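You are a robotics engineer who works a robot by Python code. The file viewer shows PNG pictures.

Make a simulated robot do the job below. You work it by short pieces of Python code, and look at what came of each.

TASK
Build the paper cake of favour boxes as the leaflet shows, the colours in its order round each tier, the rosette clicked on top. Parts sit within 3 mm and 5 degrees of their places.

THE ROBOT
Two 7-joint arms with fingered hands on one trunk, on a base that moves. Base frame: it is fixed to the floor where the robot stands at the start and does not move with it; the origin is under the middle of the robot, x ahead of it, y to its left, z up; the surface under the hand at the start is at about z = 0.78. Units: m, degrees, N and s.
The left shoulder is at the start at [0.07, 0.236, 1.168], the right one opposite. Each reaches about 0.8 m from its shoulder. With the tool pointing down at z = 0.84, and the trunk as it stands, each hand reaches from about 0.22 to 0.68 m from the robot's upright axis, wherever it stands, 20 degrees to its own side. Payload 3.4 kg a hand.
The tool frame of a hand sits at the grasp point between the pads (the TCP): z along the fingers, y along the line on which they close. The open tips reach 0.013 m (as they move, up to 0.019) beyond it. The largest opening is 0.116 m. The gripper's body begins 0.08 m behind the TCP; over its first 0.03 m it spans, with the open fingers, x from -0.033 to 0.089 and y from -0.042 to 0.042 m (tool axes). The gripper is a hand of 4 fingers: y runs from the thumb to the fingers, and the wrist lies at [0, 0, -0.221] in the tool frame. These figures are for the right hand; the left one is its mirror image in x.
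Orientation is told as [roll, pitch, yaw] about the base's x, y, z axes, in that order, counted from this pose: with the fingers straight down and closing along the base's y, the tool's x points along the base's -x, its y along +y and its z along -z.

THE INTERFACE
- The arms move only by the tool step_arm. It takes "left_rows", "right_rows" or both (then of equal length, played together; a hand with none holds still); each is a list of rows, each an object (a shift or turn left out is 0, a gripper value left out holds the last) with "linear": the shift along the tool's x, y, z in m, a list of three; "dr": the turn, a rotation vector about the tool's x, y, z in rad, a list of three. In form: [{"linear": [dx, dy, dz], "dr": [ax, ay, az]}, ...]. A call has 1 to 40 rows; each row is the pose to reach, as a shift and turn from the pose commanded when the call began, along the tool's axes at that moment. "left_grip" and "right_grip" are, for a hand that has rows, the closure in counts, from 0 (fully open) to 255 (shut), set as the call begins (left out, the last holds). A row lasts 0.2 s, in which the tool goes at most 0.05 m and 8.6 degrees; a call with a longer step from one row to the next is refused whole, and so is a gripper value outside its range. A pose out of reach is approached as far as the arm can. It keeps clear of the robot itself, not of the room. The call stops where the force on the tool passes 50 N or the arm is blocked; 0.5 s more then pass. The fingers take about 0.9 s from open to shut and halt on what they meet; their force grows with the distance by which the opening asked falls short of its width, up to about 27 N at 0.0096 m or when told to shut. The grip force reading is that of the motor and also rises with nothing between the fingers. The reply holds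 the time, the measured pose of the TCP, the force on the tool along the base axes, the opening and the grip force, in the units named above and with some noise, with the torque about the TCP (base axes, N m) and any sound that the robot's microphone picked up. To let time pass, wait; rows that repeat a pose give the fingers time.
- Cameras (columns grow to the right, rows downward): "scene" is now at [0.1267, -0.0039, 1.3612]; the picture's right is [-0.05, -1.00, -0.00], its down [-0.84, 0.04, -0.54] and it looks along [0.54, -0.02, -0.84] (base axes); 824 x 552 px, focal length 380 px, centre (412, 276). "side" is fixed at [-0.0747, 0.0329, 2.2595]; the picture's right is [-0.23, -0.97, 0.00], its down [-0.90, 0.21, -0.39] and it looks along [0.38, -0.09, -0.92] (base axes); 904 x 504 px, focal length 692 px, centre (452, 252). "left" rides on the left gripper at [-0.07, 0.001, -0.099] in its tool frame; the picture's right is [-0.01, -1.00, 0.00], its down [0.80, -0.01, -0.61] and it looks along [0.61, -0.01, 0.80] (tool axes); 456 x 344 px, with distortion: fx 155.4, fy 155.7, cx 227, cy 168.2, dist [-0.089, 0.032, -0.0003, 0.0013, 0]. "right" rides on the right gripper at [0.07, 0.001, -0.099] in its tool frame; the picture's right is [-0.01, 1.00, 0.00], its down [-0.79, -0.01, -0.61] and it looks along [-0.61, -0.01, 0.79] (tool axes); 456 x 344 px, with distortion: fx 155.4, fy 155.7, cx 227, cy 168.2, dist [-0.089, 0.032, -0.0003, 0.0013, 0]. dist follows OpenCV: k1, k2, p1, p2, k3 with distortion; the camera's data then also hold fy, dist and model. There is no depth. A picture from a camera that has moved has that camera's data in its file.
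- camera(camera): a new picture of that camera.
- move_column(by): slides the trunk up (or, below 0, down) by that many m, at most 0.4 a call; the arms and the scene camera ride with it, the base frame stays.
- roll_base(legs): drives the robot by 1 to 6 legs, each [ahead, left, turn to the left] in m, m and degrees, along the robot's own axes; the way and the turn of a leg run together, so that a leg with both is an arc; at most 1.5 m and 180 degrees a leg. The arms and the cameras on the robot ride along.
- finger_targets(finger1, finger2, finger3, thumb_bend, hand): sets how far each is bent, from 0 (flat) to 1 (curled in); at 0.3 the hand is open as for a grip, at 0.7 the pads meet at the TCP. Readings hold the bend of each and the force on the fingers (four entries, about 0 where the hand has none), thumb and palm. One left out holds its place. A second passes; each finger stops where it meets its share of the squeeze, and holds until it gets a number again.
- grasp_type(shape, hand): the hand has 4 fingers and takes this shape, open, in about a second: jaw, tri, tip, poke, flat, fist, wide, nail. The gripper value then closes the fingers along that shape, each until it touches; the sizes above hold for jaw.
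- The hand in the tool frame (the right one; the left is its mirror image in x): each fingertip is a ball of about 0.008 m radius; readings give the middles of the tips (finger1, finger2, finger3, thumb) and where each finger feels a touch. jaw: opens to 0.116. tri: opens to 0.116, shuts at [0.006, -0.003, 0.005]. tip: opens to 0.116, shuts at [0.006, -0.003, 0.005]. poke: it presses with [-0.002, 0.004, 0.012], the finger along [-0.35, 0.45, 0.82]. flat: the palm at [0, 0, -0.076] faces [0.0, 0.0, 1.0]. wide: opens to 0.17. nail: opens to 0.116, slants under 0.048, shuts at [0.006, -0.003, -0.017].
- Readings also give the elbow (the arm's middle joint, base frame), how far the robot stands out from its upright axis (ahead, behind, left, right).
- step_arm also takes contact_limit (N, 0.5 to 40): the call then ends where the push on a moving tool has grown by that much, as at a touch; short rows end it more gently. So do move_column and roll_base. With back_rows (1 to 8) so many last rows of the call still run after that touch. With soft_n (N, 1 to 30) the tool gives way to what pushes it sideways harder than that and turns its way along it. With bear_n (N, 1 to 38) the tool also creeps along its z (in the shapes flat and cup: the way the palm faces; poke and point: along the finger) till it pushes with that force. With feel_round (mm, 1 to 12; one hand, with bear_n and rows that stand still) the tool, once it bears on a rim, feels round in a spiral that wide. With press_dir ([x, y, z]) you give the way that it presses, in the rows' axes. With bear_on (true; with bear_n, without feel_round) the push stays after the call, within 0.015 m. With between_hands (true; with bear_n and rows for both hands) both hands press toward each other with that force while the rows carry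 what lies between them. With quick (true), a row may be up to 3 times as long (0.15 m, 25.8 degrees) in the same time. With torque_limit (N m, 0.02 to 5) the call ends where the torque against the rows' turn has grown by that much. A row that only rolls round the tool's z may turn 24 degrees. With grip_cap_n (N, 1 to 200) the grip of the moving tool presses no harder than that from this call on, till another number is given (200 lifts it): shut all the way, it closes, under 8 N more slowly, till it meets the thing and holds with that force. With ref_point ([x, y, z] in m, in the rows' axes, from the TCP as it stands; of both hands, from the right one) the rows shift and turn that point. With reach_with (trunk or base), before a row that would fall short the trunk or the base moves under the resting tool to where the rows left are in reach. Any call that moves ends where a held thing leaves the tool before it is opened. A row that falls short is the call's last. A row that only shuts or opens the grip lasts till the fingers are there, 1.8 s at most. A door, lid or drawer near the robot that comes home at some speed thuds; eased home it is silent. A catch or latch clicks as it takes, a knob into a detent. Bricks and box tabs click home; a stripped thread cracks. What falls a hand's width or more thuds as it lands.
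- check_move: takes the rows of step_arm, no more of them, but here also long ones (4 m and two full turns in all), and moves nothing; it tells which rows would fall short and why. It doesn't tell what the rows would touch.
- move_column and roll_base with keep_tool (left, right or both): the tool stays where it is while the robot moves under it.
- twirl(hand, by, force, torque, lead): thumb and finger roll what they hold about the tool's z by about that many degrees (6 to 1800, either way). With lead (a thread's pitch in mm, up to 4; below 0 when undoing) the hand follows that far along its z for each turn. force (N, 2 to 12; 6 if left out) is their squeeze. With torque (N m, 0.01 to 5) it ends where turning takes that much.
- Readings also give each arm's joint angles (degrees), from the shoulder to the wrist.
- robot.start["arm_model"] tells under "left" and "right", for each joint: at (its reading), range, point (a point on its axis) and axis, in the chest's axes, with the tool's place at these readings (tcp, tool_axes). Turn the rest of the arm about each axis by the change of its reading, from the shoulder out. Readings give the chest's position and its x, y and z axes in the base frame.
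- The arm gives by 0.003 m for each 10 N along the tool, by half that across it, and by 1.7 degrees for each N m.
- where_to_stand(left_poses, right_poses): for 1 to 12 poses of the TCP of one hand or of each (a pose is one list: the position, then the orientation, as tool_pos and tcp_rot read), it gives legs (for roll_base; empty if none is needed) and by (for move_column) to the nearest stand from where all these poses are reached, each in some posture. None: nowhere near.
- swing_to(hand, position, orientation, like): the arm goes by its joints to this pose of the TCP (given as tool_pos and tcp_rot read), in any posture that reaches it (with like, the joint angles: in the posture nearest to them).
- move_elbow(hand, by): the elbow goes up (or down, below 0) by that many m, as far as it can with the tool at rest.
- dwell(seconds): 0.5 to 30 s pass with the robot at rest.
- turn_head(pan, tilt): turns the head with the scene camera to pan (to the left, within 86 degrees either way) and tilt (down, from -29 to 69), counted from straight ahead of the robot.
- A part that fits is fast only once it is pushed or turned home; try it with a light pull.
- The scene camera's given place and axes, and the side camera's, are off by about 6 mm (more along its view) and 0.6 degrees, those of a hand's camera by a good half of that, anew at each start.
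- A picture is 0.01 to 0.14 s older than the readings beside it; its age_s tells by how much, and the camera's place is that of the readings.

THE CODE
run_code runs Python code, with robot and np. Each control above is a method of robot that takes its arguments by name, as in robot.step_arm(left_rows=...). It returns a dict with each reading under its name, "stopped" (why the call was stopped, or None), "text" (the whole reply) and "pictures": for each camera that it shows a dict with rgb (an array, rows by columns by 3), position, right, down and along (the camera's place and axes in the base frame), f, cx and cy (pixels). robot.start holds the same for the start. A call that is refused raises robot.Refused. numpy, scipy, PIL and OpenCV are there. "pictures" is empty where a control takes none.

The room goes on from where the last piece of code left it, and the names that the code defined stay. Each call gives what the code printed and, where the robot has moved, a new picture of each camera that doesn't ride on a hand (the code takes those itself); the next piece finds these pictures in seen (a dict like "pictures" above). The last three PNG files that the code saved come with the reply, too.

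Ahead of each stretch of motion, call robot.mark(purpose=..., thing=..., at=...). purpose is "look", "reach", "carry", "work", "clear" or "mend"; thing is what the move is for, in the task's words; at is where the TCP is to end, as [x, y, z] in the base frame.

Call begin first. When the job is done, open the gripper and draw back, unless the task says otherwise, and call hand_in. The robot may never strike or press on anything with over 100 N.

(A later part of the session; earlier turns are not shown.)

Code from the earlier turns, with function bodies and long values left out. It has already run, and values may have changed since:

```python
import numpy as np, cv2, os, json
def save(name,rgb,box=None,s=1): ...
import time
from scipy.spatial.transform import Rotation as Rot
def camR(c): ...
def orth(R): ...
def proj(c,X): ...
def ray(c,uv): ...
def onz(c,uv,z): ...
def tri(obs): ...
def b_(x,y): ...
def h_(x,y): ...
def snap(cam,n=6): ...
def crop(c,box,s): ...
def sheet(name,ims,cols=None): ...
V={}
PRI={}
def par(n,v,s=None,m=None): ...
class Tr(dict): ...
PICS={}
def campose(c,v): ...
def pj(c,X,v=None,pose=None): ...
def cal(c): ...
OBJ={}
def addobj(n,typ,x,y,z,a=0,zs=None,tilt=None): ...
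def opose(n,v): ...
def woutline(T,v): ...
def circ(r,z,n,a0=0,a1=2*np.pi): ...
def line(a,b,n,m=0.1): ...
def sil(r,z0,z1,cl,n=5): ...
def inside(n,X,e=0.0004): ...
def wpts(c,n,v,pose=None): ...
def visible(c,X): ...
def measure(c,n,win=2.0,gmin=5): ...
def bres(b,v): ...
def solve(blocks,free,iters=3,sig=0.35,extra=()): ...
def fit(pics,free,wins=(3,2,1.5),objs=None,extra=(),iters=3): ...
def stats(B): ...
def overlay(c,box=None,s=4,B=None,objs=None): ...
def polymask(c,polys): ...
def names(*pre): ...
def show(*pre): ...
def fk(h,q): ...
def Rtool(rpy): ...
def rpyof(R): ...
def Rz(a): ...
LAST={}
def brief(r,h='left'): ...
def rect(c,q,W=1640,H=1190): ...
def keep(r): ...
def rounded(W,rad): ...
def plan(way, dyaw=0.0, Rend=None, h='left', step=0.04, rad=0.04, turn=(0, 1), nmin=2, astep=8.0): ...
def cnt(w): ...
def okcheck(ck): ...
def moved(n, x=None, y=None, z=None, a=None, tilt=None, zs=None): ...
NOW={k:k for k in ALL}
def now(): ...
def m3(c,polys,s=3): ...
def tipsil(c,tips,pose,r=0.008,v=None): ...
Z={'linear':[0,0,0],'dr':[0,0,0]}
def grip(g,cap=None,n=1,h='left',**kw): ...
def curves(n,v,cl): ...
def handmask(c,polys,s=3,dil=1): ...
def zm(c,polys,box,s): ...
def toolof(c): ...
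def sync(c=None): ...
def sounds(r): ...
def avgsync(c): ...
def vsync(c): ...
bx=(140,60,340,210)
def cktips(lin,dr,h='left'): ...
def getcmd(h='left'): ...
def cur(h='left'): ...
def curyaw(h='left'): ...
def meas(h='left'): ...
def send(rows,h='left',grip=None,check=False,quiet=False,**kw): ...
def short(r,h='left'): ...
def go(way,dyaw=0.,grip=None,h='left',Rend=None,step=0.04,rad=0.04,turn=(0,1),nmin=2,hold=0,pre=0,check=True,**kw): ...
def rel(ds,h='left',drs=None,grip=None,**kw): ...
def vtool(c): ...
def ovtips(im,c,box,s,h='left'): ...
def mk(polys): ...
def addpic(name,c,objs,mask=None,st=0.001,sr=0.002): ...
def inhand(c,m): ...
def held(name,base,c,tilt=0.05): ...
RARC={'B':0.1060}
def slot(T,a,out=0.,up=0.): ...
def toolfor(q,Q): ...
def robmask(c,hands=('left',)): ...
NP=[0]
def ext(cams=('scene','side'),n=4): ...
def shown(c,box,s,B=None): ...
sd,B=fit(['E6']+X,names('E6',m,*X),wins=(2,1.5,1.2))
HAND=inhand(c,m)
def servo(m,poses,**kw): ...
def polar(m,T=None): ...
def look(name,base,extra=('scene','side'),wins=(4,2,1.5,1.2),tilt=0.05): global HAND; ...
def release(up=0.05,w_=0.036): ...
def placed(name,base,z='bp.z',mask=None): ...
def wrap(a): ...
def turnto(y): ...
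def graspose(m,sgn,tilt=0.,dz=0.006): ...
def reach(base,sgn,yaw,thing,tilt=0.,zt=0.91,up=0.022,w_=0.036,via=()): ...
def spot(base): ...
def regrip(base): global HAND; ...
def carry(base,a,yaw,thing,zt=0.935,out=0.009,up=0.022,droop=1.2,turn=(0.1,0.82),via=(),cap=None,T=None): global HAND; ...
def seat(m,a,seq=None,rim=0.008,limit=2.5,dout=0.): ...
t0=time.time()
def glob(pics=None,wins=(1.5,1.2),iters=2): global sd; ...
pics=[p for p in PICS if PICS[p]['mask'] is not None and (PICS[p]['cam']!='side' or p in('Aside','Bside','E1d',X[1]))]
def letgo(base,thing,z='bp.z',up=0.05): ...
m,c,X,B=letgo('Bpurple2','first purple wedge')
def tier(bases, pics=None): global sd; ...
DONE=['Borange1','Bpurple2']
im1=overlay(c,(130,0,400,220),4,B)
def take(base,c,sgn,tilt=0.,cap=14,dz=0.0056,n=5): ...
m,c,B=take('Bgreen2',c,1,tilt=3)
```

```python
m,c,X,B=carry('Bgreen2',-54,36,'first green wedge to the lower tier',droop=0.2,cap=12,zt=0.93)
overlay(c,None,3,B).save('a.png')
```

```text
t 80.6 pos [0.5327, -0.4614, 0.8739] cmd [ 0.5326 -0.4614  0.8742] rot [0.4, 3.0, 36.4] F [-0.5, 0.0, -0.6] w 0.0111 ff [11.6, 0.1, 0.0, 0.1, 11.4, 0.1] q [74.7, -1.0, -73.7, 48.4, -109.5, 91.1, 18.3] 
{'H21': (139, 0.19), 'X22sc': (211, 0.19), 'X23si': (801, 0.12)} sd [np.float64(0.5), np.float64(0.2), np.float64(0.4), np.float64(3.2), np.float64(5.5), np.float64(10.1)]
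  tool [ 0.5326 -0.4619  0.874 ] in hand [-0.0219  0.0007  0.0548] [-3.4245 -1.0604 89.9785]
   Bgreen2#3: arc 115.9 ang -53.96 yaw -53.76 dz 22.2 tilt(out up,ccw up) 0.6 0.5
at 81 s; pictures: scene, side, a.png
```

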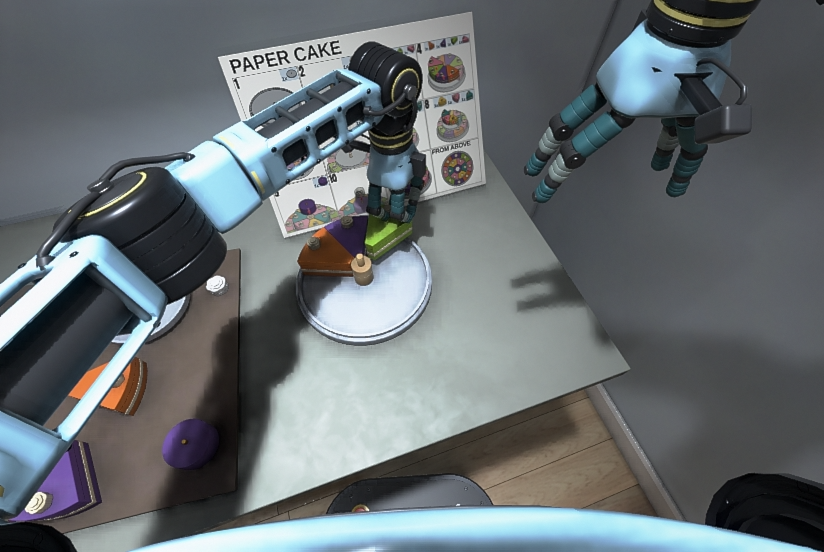

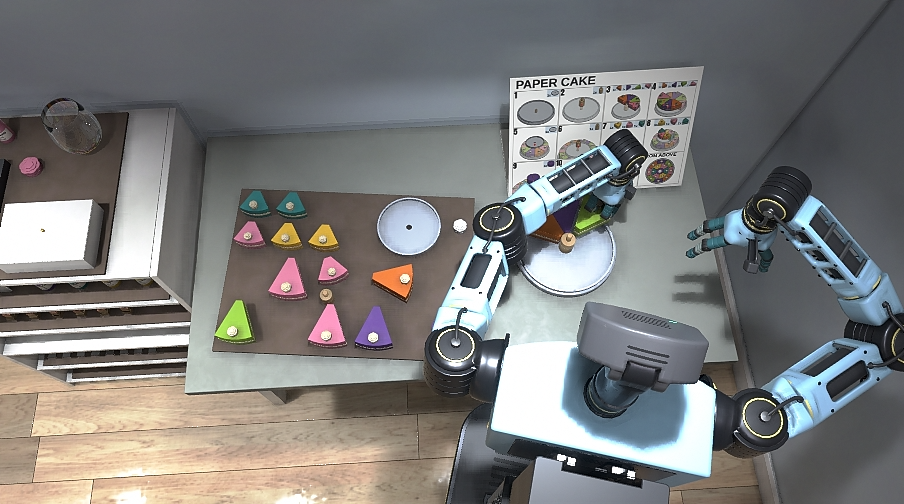

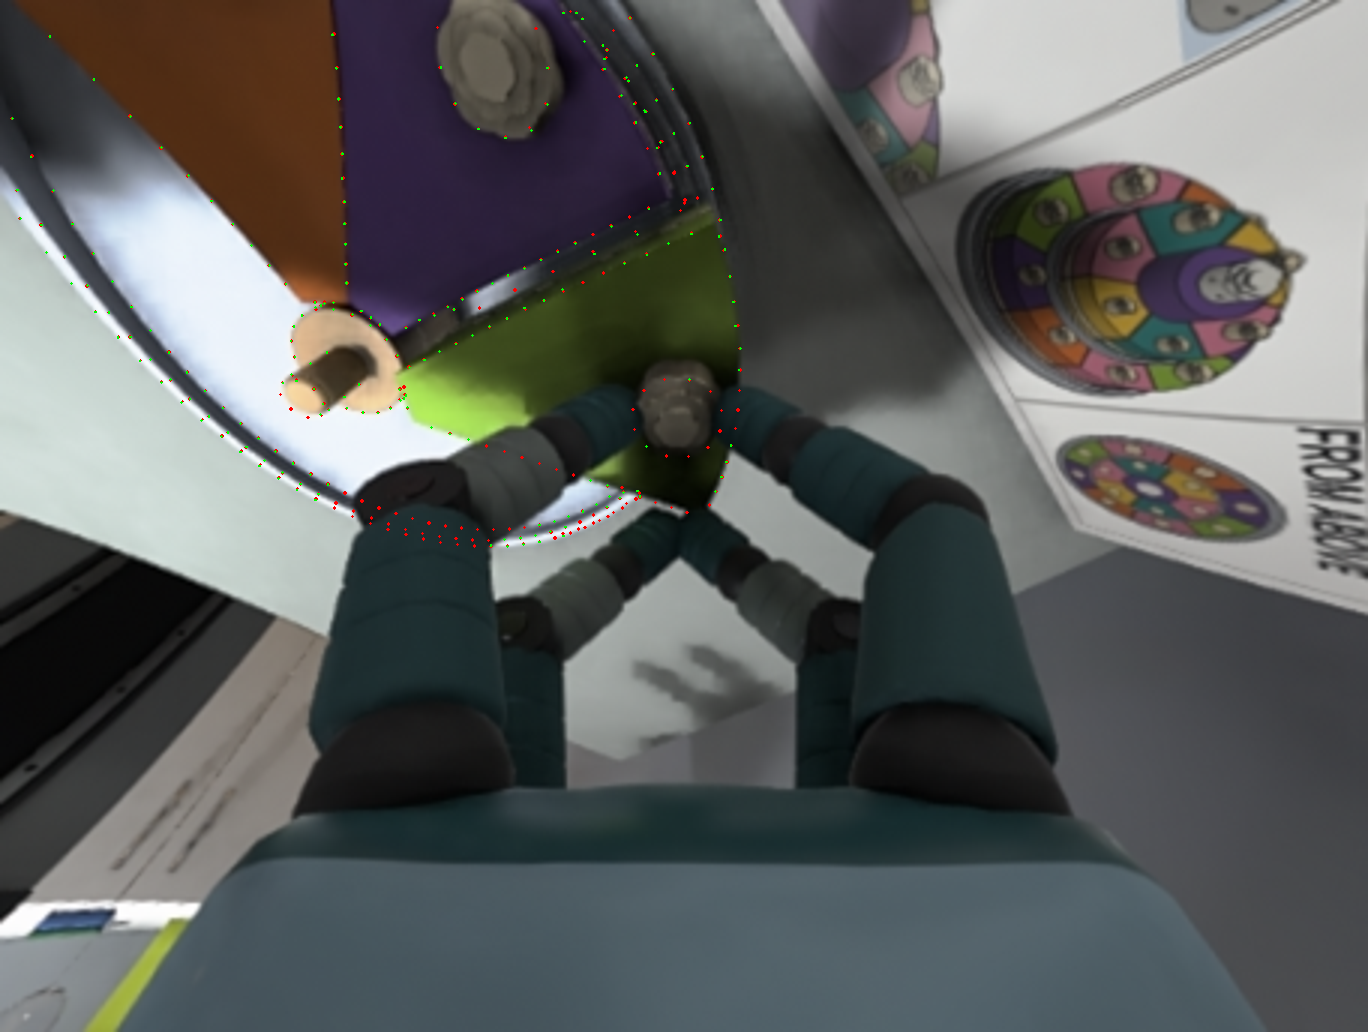

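```python
def err(m,a):
    T=OBJ[m]['typ'];q,Q=opose(m,V);q0,Q0=slot(T,a);g=np.array([0,0,0.03]);d=Q0.T@(q+Q@g-q0-g)
    return d[0],d[1],q[2]-q0[2],wrap(np.degrees(np.arctan2(Q[1,0],Q[0,0]))-a),np.degrees(np.arccos(min(1,Q[2,2])))
def put(base,a,thing,z='bp.z',tol=0.0013,**kw):
    r=seat(NOW[base],a,**kw);NP[0]+=1;m,c,X,B=look(f'H{NP[0]}',base);e=err(m,a);print('  err mm',np.array(e[:3])*1000,e[3:])
    if abs(e[0])>tol or abs(e[1])>tol or e[2]>0.0016 or abs(e[3])>1.3 or e[4]>2.2:
        print('NOT RELEASED');return False,c,B
    m,c,X,B=letgo(base,thing,z);return True,c,B
ok,c,B=put('Bgreen2',-54,'first green wedge')
overlay(c,(30,0,330,220),4,B).save('a.png')
```

```text
t 83.3 pos [0.5275, -0.4556, 0.8527] cmd [ 0.5273 -0.4537  0.8513] rot [0.9, 3.1, 35.7] F [-0.2, 0.0, 1.7] w 0.011 ff [12.3, 0.0, 0.0, 0.1, 11.2, 0.0] q [72.4, 0.4, -74.8, 50.2, -109.9, 89.6, 18.3] 
{'H24': (134, 0.22), 'X25sc': (200, 0.18), 'X26si': (801, 0.12)} sd [np.float64(0.5), np.float64(0.2), np.float64(0.5), np.float64(2.8), np.float64(5.1), np.float64(10.9)]
  tool [ 0.5279 -0.455   0.852 ] in hand [-0.0223  0.001   0.0551] [-3.9845 -0.4519 89.7824]
   Bgreen2#4: arc 107.0 ang -53.63 yaw -54.07 dz -0.1 tilt(out up,ccw up) -0.5 0.9
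  err mm [ 1.2437  0.1171 -0.0983] (np.float64(-0.07431768048567733), np.float64(1.034006562100114))
t 86.7 pos [0.5278, -0.4528, 0.9018] cmd [ 0.5273 -0.4537  0.9013] rot [0.9, 3.1, 35.7] F [0.7, -0.1, 0.2] w 0.0377 ff [0.0, 0.1, 0.0, 0.1, 0.0, 0.0] q [76.6, 1.8, -72.8, 54.1, -107.5, 94.8, 20.4] 
{'H27': (191, 0.24), 'X28sc': (228, 0.19), 'X29si': (831, 0.12)}
Bgreen2#5: arc 107.4 ang -53.91 yaw -53.85 dz 0.0 tilt(out up,ccw up) 0.0 0.0
at 87 s; pictures: scene, side, a.png
```

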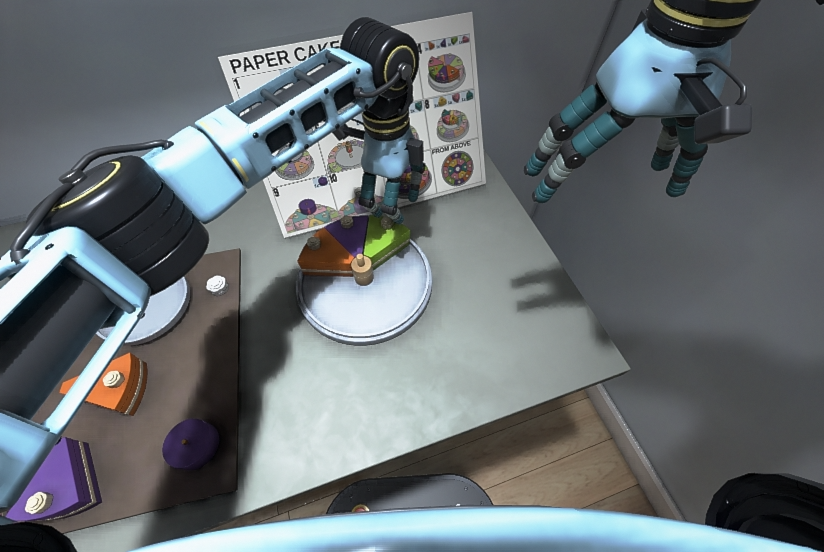

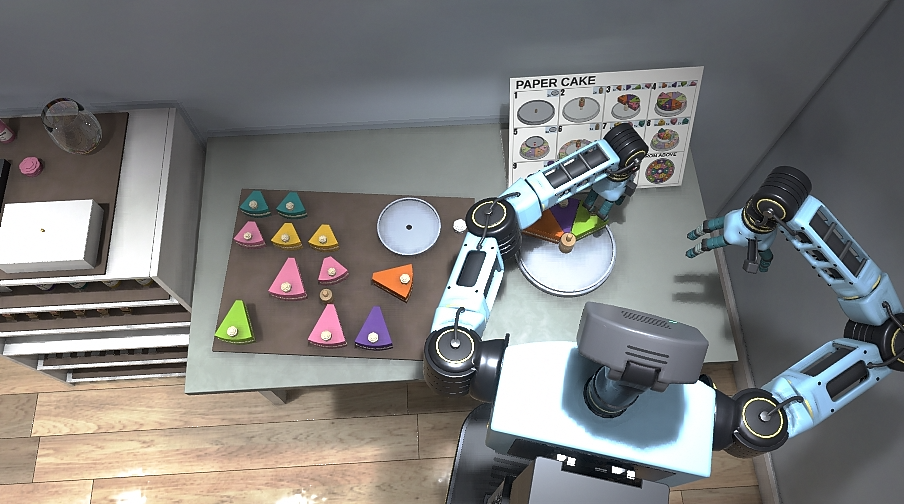

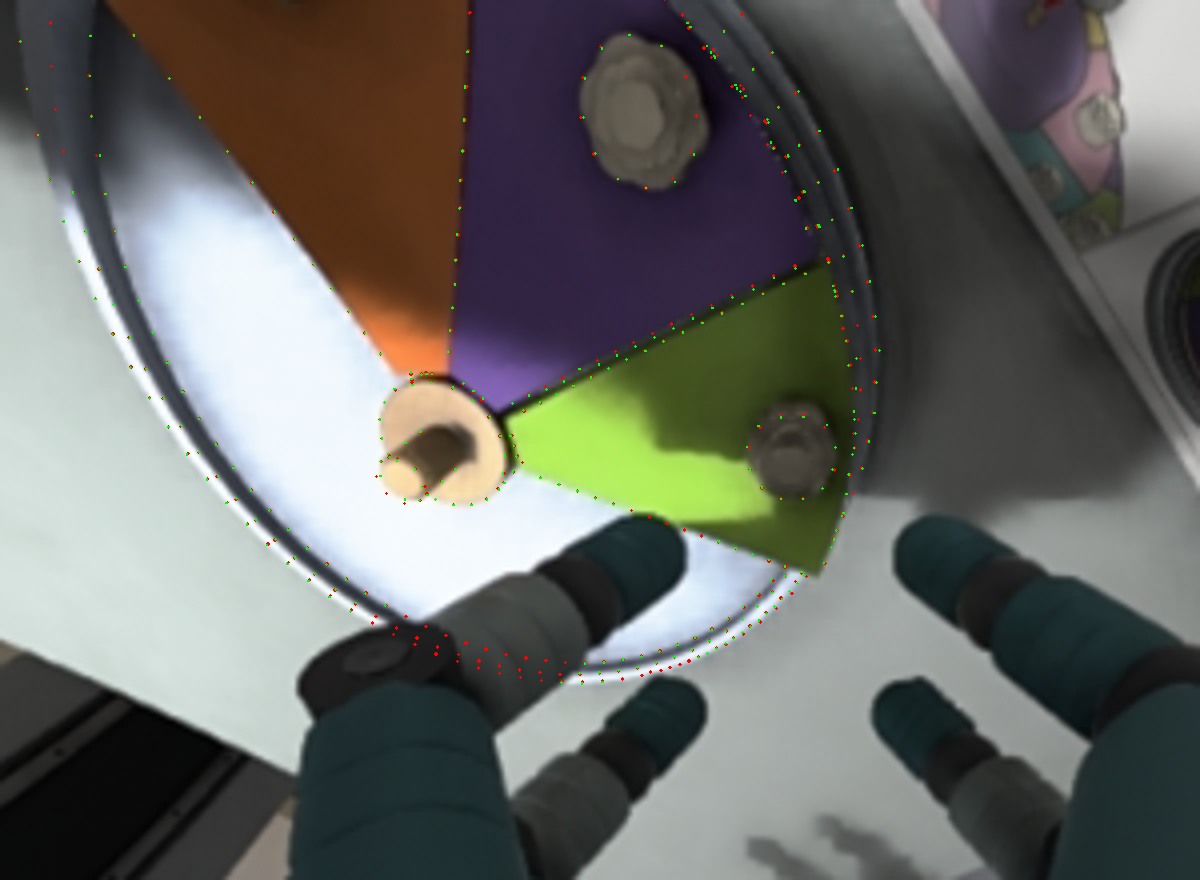

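```python
DONE+=['Bgreen2'];RARC['B']=0.1056
m,c,B=reach('Bpink2',-1,75,'first pink wedge of the lower tier',tilt=3)
X,B2=tier(DONE)
overlay(c,(60,0,400,240),4,B).save('a.png')
```

```text
t 91.5 pos [0.5151, 0.2483, 0.8678] cmd [0.5144 0.2475 0.8668] rot [0.0, 3.1, 74.3] F [0.3, -0.4, -0.6] w 0.0377 ff [0.0, 0.0, 0.1, 0.0, 0.0, 0.0] q [53.1, 115.1, -82.6, 93.1, -71.8, 63.9, -16.6] 
{'H30': (305, 0.16)} points on it 53 moved by [np.float64(0.1), np.float64(-0.2), np.float64(2.2)] tool-cmd [1.2951 0.6111 0.7383]
   Borange1#6: arc 106.5 ang 36.06 yaw 36.17 dz 0.0 tilt(out up,ccw up) 0.0 0.0
   Bpurple2#7: arc 106.3 ang -8.07 yaw -8.85 dz 0.0 tilt(out up,ccw up) 0.0 0.0
   Bgreen2#6: arc 107.3 ang -53.99 yaw -53.92 dz 0.0 tilt(out up,ccw up) 0.0 0.0
at 92 s; pictures: scene, side, a.png
```

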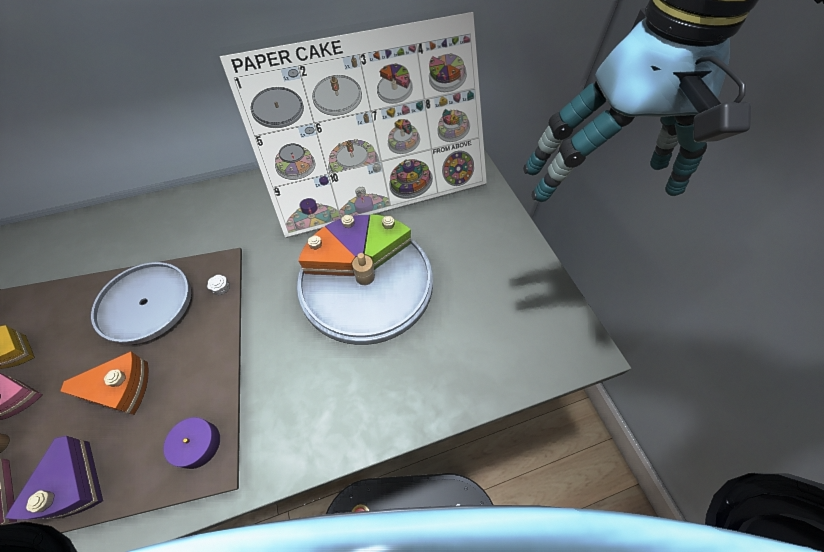

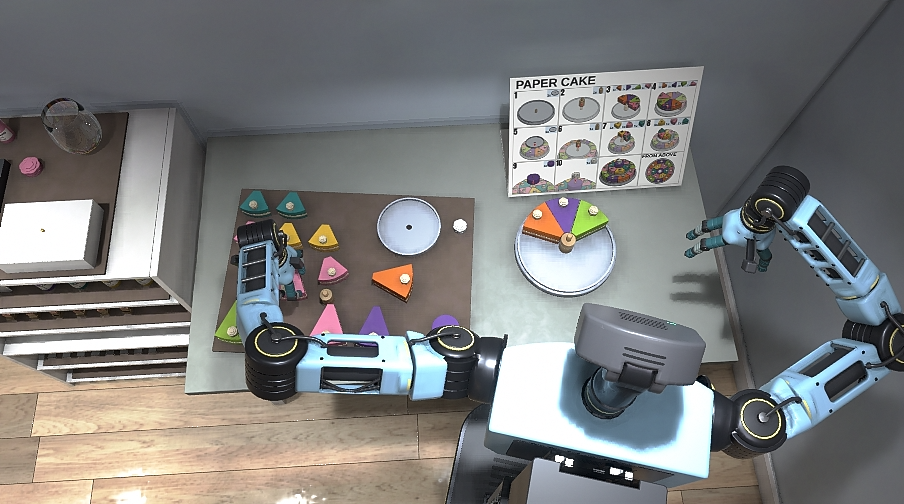

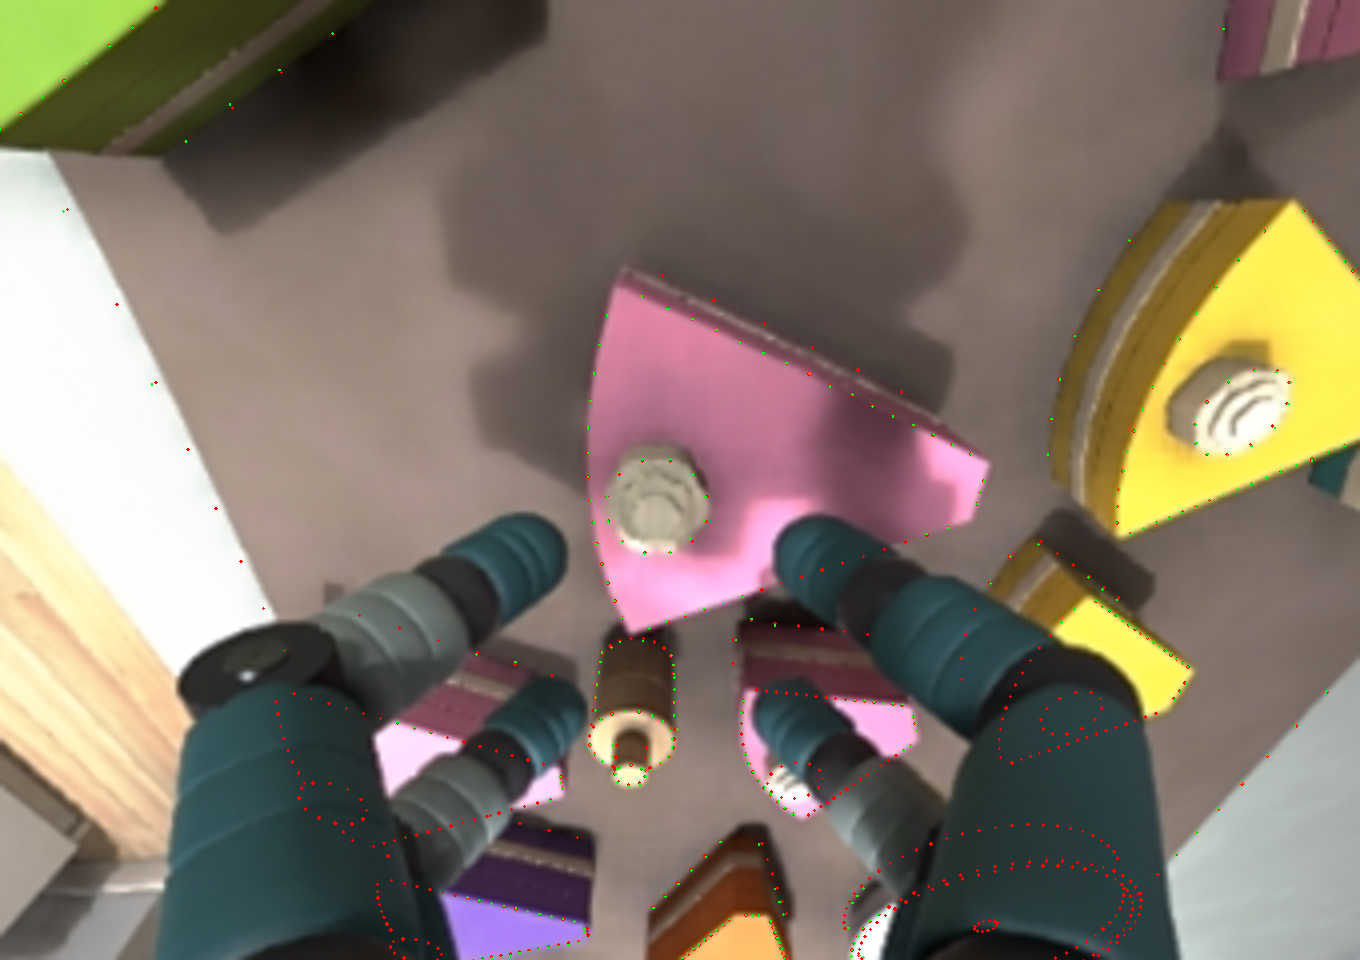

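```python
def graspinhand(m,sgn,tilt):
    pg,Rg=graspose(m,sgn,tilt,0.0056);q,Q=opose(m,V);return Rg.T@(q-pg),Rg.T@Q
def pretest(base,sgn,tilt,a,yaw,zt=0.935):
    global HAND
    HAND=graspinhand(NOW[base],sgn,tilt);T=OBJ[NOW[base]]['typ'];pt,Rt=toolfor(*slot(T,a,0.013,0.022));pf=toolfor(*slot(T,a))[0];p0=cur()[0];y=yaw+wrap(rpyof(Rt)[2]-yaw)
    rows=plan([[p0[0],p0[1],zt],[pt[0],pt[1],zt],pt,pf],turnto(y),Rt,turn=(0.1,0.82));ck=robot.check_move(left_rows=rows);print(len(rows),ck['text'][:300]);return okcheck(ck)
if pretest('Bpink2',-1,3,-99,171):
    m,c,B=take('Bpink2',c,-1,tilt=3,cap=12,n=4)
    ff=LAST['left_finger forces']
    if min(ff[0],ff[4])>3:
        m,c,X,B=carry('Bpink2',-99,171,'first pink wedge to the lower tier',droop=0.5)
    overlay(c,None,3,B).save('a.png')
```

```text
23 every row is in reach
left fingertips at the last pose, as now bent (base frame): [[0.47, -0.481, 0.848], [0.507, -0.486, 0.85], [0.515, -0.436, 0.85], [0.478, -0.429, 0.848]]
t 93.0 pos [0.5139, 0.2466, 0.844] cmd [0.5133 0.2467 0.8436] rot [0.2, 3.0, 74.8] F [-0.1, 0.3, 2.2] w 0.0373 ff [0.0, 0.0, 0.0, 0.0, 2.4, 0.0] q [52.0, 112.9, -85.0, 91.9, -71.8, 60.6, -16.1] 
t 94.9 pos [0.5139, 0.2466, 0.844] cmd [0.5133 0.2467 0.8436] rot [0.3, 3.0, 74.8] F [0.9, -0.2, 2.2] w 0.0079 ff [4.3, 0.0, 0.1, 0.1, 7.1, 0.0] q [52.0, 112.9, -85.0, 92.0, -71.9, 60.6, -16.1] 
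  touch [[-0.0187, 0.0142, 0.0049], None, None, [-0.0209, -0.0084, 0.0085]] 12.2 [[-0.0187, 0.0213, 0.0051], [0.019, 0.0066, 0.005], [0.0194, -0.0058, 0.0052], [-0.0189, -0.0118, 0.0038]]
{'H33': (162, 0.17)} shifted [np.float64(-2.6), np.float64(0.8), np.float64(-2.5)] in hand [-0.0217  0.0047  0.0559] [  2.8816   0.2579 -89.6731]
t 100.8 pos [0.492, -0.4646, 0.8757] cmd [ 0.492  -0.4644  0.8748] rot [-0.2, 2.9, 171.3] F [0.2, -0.5, -0.2] w 0.0057 ff [5.3, 0.1, 0.0, 0.0, 5.3, 0.0] q [68.8, 0.8, -70.2, 64.6, -120.4, 96.4, 164.4] 
{'H34': (116, 0.23), 'X35sc': (237, 0.17), 'X36si': (713, 0.13)} sd [np.float64(0.4), np.float64(0.2), np.float64(0.4), np.float64(2.8), np.float64(5.8), np.float64(6.7)]
  tool [ 0.4921 -0.4636  0.8755] in hand [-0.0229  0.0078  0.0568] [  2.436   -3.118  -89.4167]
   Bpink2#3: arc 116.6 ang -99.79 yaw -99.56 dz 21.8 tilt(out up,ccw up) 3.0 0.2
at 101 s; pictures: scene, side, a.png
```

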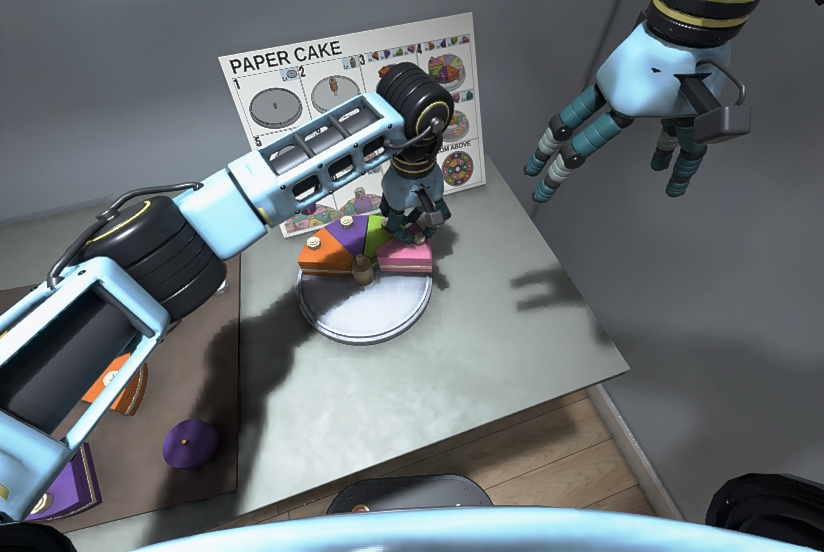

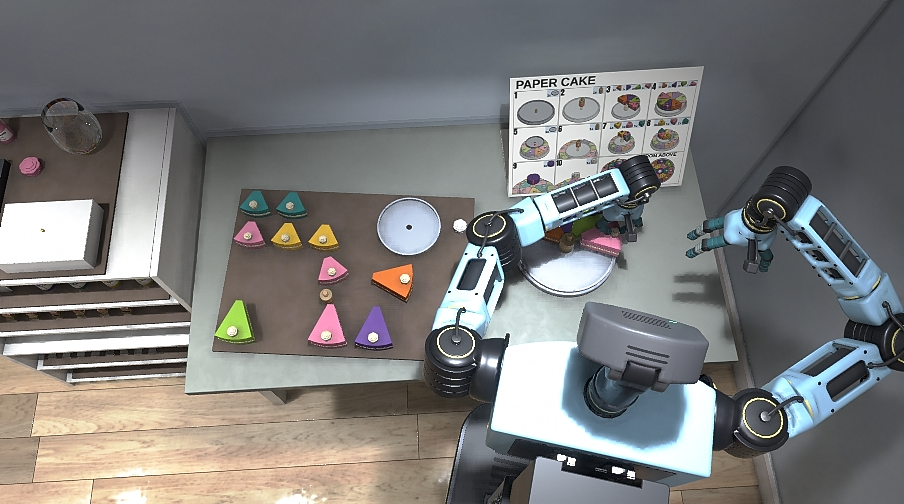

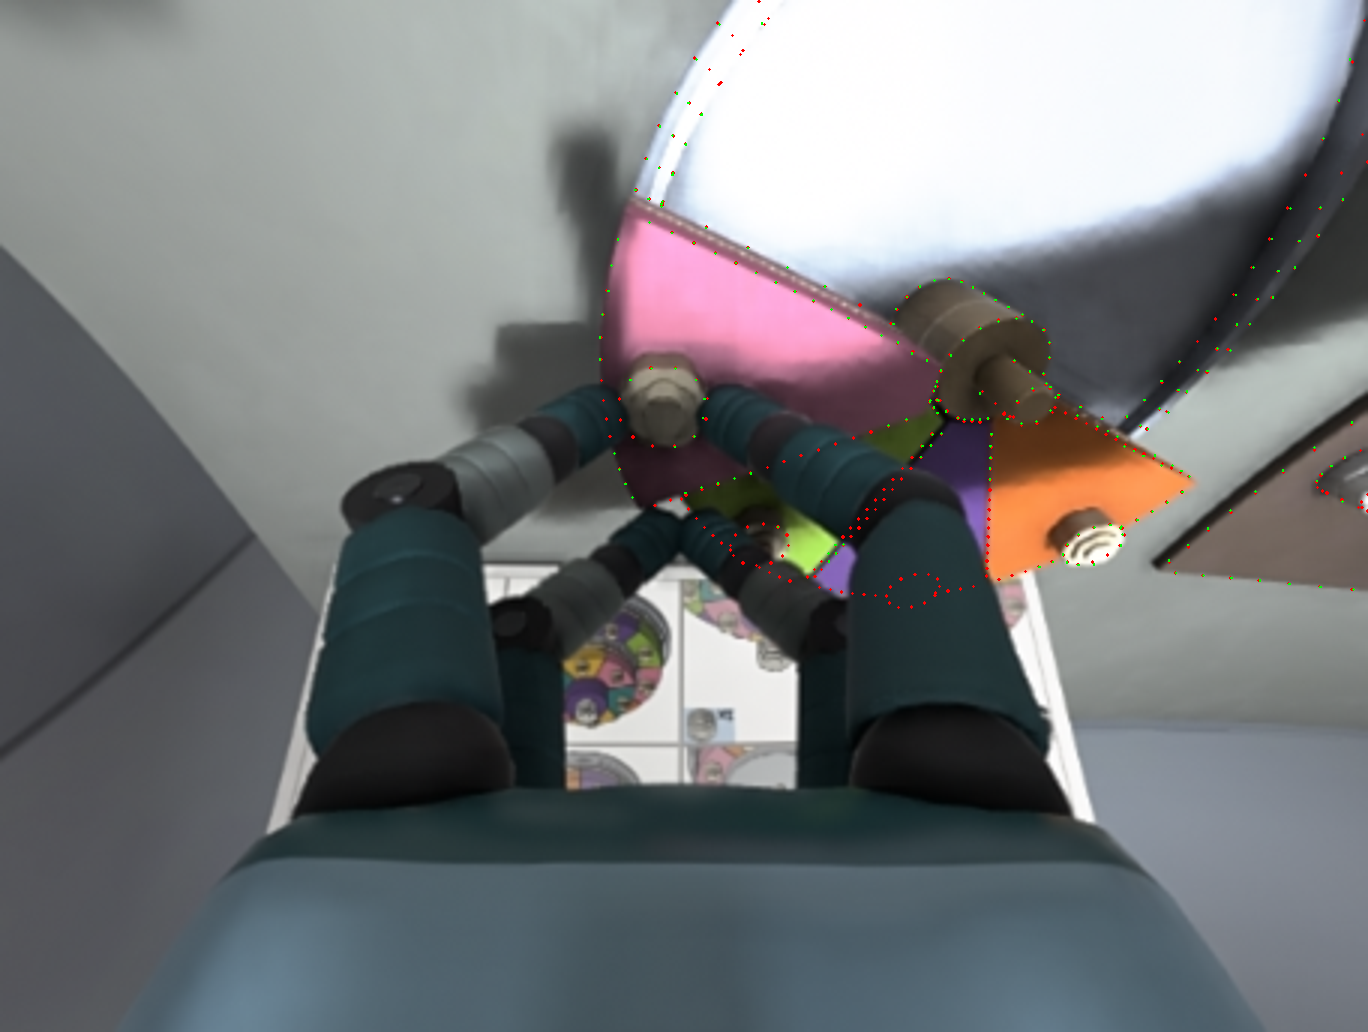

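```python
def seat(m,a,seq=None,limit=2.5,dout=0.,**kw):
    T=OBJ[m]['typ'];q,Q=opose(m,V);roll=np.arcsin(Q[2,1])*0.7;Rr=Rot.from_rotvec([roll,0,0]).as_matrix();g=np.array([0,0,0.03])
    q0,Q0=slot(T,a);o0=(q-q0)@Q0[:,0];u0=q[2]-q0[2]
    seq=seq or [(o0*0.72,u0-0.003),(o0*0.42,u0-0.006),(o0*0.15,0.0135),(0,0.012),(0,0.010),(0,0.007),(0,0.004),(0,0.0018),(0,0.0003),(0,-0.0007)]
    poses=[]
    for o,u in seq:
        qd,Qd=slot(T,a,o+dout,u);poses.append((qd+Qd@(g-Rr@g),Qd@Rr))
    return servo(m,poses,contact_limit=limit,**kw)
ok,c,B=put('Bpink2',-99,'first pink wedge',grip_cap_n=14)
overlay(c,(130,0,430,220),4,B).save('a.png')
```

```text
t 103.2 pos [0.4942, -0.4554, 0.8532] cmd [ 0.4947 -0.4566  0.8526] rot [-3.5, 2.6, 171.5] F [-0.6, -0.4, 0.2] w 0.0069 ff [6.4, 0.0, 0.0, 0.1, 6.7, 0.0] q [68.1, -0.6, -72.4, 60.7, -121.4, 96.2, 163.5] 
{'H37': (120, 0.29), 'X38sc': (233, 0.19), 'X39si': (701, 0.13)} sd [np.float64(0.4), np.float64(0.2), np.float64(0.3), np.float64(2.9), np.float64(6.0), np.float64(7.3)]
  tool [ 0.4957 -0.4552  0.8533] in hand [-0.0231  0.0079  0.0566] [  2.6013  -2.8188 -89.3497]
   Bpink2#4: arc 104.6 ang -98.64 yaw -98.90 dz -0.6 tilt(out up,ccw up) -0.7 -0.1
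  err mm [-0.5878  0.602  -0.6436] (np.float64(0.10009717537332108), np.float64(0.701768235304424))
t 106.2 pos [0.4949, -0.456, 0.9025] cmd [ 0.4947 -0.4566  0.9026] rot [-3.5, 2.6, 171.5] F [-0.3, -0.3, 1.1] w 0.0351 ff [0.0, 0.1, 0.0, 0.0, 0.0, 0.0] q [72.3, -0.3, -69.8, 63.2, -118.8, 101.6, 164.5] 
{'H40': (191, 0.31), 'X41sc': (270, 0.23), 'X42si': (747, 0.13)}
Bpink2#5: arc 105.2 ang -98.76 yaw -98.74 dz 0.0 tilt(out up,ccw up) 0.0 0.0
at 106 s; pictures: scene, side, a.png
```

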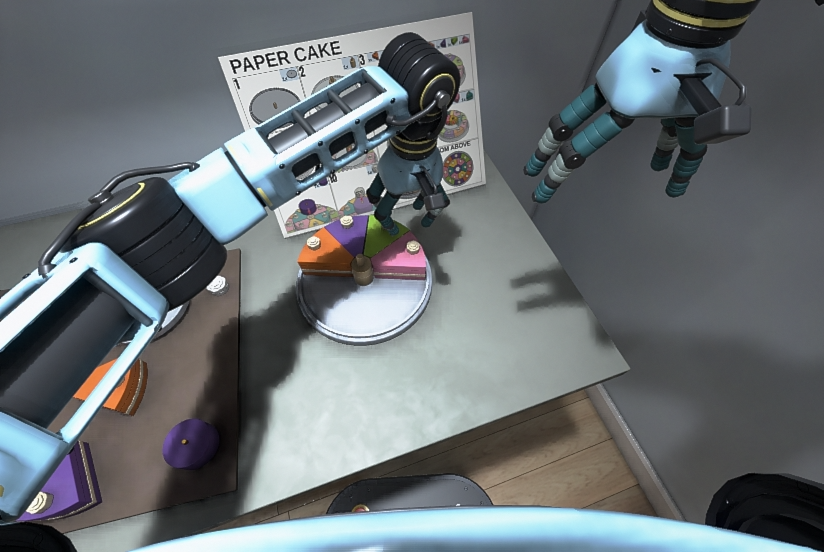

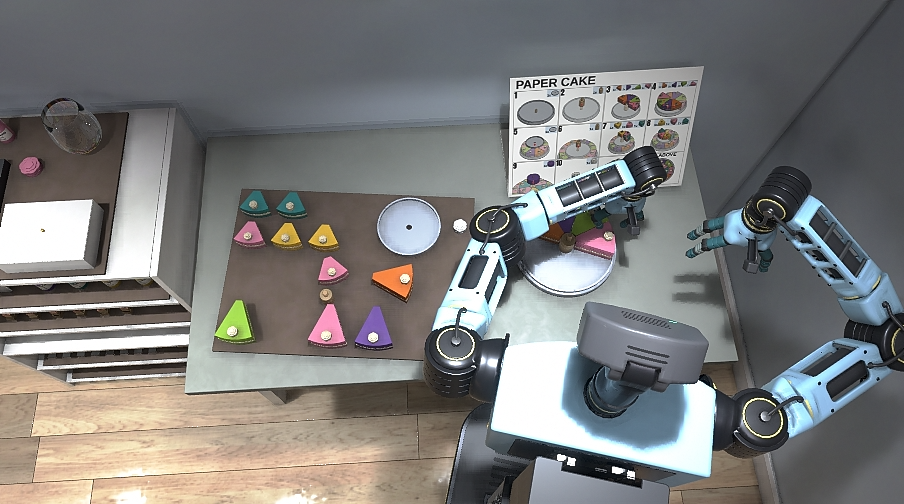

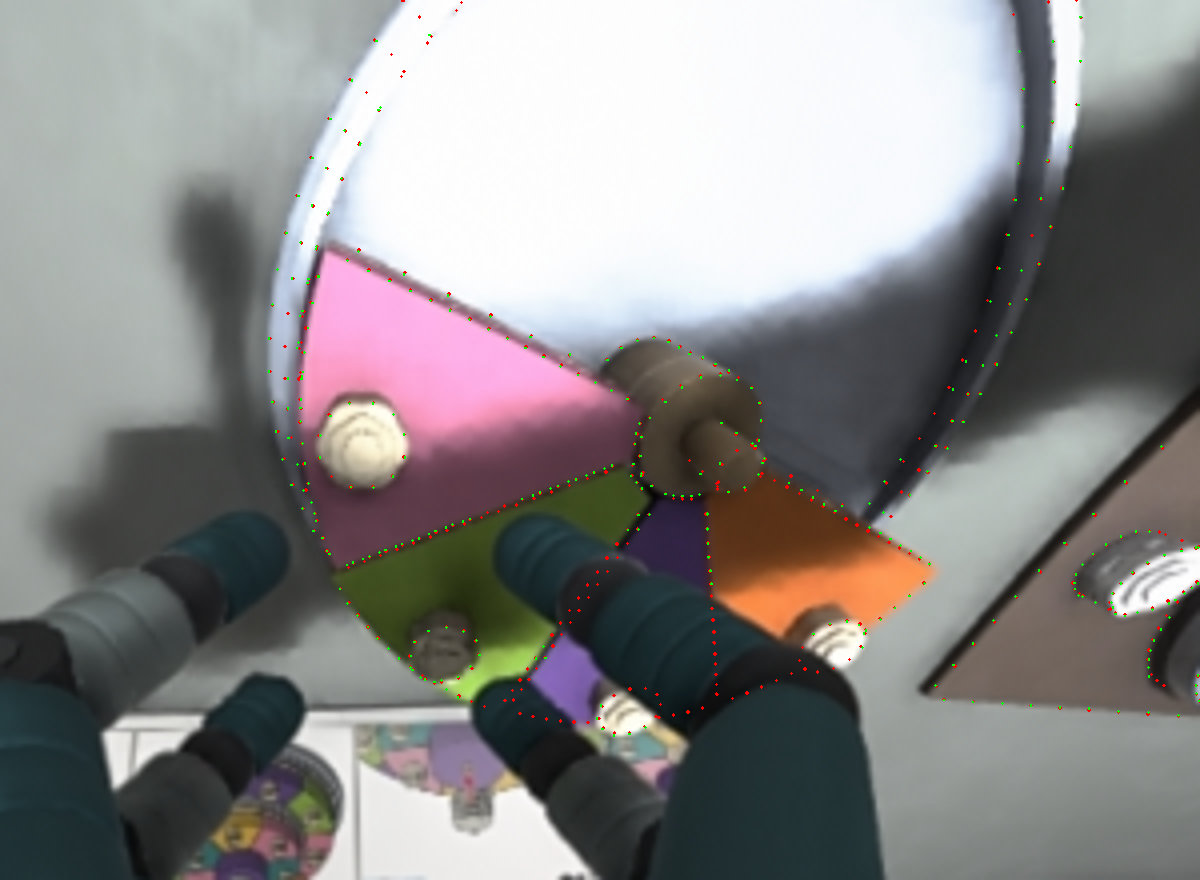

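```python
DONE+=['Bpink2'];RARC['B']=0.1059
def fetch(base,sgn,ypick,a,yplace,name,tilt=3,dz=0.0063,cap=14,rkw={},ckw={},test=True):
    m,c,B=reach(base,sgn,ypick,name,tilt=tilt,**rkw)
    if DONE: tier(DONE)
    old=[k for k in OBJ if k.split('#')[0]==base][-2]
    if np.hypot(V[m+'.x']-V[old+'.x'],V[m+'.y']-V[old+'.y'])>0.002 or sum(len(b['i']) for b in B if b['n']==m)<30:
        print('CHECK THE PART');overlay(c,None,3,B).save('a.png');return None
    if test and not pretest(base,sgn,tilt,a,yplace,ckw.get('zt',0.935)): return None
    m,c,B=take(base,c,sgn,tilt=tilt,cap=cap,dz=dz,n=5)
    ovtips(overlay(c,bx,5,B),c,bx,5).save('b.png')
    ff=LAST['left_finger forces']
    if min(ff[0],ff[4])<3.5: print('WEAK GRIP');return None
    m,c,X,B=carry(base,a,yplace,name,**{'droop':0.7,**ckw})
    overlay(c,None,3,B).save('a.png');return m
m=fetch('Borange2',-1,169,-144,126,'second orange wedge of the lower tier')
```

```text
t 110.1 pos [0.4967, 0.0051, 0.8667] cmd [0.4963 0.0045 0.8668] rot [0.1, 3.0, 159.1] F [-0.7, -0.8, -0.7] w 0.0351 ff [0.0, 0.0, 0.1, 0.0, 0.0, 0.0] q [40.5, 103.3, -60.8, 128.9, -96.2, 65.9, 124.1] 
{'H43': (419, 0.2)} points on it 56 moved by [np.float64(0.0), np.float64(-0.1), np.float64(3.1)] tool-cmd [ 0.7809 -0.1779 -0.3493]
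   Borange1#7: arc 106.6 ang 36.07 yaw 36.20 dz 0.0 tilt(out up,ccw up) 0.0 0.0
   Bpurple2#8: arc 106.3 ang -8.08 yaw -8.90 dz 0.0 tilt(out up,ccw up) 0.0 0.0
   Bgreen2#7: arc 106.0 ang -54.61 yaw -53.93 dz 0.0 tilt(out up,ccw up) 0.0 0.0
   Bpink2#6: arc 105.5 ang -99.15 yaw -98.86 dz 0.0 tilt(out up,ccw up) 0.0 0.0
17 every row is in reach
left fingertips at the last pose, as now bent (base frame): [[0.395, -0.435, 0.847], [0.418, -0.466, 0.849], [0.46, -0.435, 0.849], [0.437, -0.404, 0.847]]
t 111.4 pos [0.4957, 0.0051, 0.8458] cmd [0.4956 0.0046 0.8454] rot [0.1, 3.0, 159.0] F [0.6, 0.4, 0.3] w 0.0351 ff [0.1, 0.0, 0.1, 0.0, 0.0, 0.0] q [38.6, 101.6, -62.6, 127.5, -99.1, 63.4, 124.9] 
t 113.7 pos [0.4959, 0.0052, 0.8456] cmd [0.4956 0.0046 0.8454] rot [0.1, 3.0, 159.0] F [-0.9, -0.9, 0.3] w 0.0121 ff [12.0, 0.0, 0.1, 0.1, 12.1, 0.0] q [38.6, 101.6, -62.6, 127.5, -99.1, 63.3, 124.8] 
  touch [[-0.0185, 0.0097, 0.0038], None, None, [-0.0187, -0.0108, 0.0042]] 7.6 [[-0.0196, 0.0157, 0.0039], [0.0193, 0.0036, 0.0043], [0.0181, -0.0061, 0.0043], [-0.0188, -0.0152, 0.0044]]
{'H46': (313, 0.27)} shifted [np.float64(0.7), np.float64(3.0), np.float64(-4.4)] in hand [-0.022   0.0003  0.0568] [  2.8602   0.1105 -89.9548]
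t 118.4 pos [0.4178, -0.4432, 0.8763] cmd [ 0.4191 -0.4422  0.8757] rot [-0.5, 3.0, 125.9] F [-0.6, 0.4, 0.0] w 0.0105 ff [5.7, 0.0, 0.0, 0.0, 5.7, 0.0] q [71.8, 9.0, -80.6, 87.0, -111.2, 93.5, 136.6] 
{'H47': (137, 0.2), 'X48sc': (189, 0.2), 'X49si': (626, 0.13)} sd [np.float64(0.4), np.float64(0.3), np.float64(0.5), np.float64(2.8), np.float64(6.4), np.float64(8.3)]
  tool [ 0.4192 -0.4423  0.8762] in hand [-0.0229  0.0011  0.0569] [  2.7512  -1.1152 -89.8181]
   Borange2#3: arc 115.1 ang -144.46 yaw -144.24 dz 22.4 tilt(out up,ccw up) 0.5 0.1
at 118 s; pictures: scene, side, b.png, a.png
```

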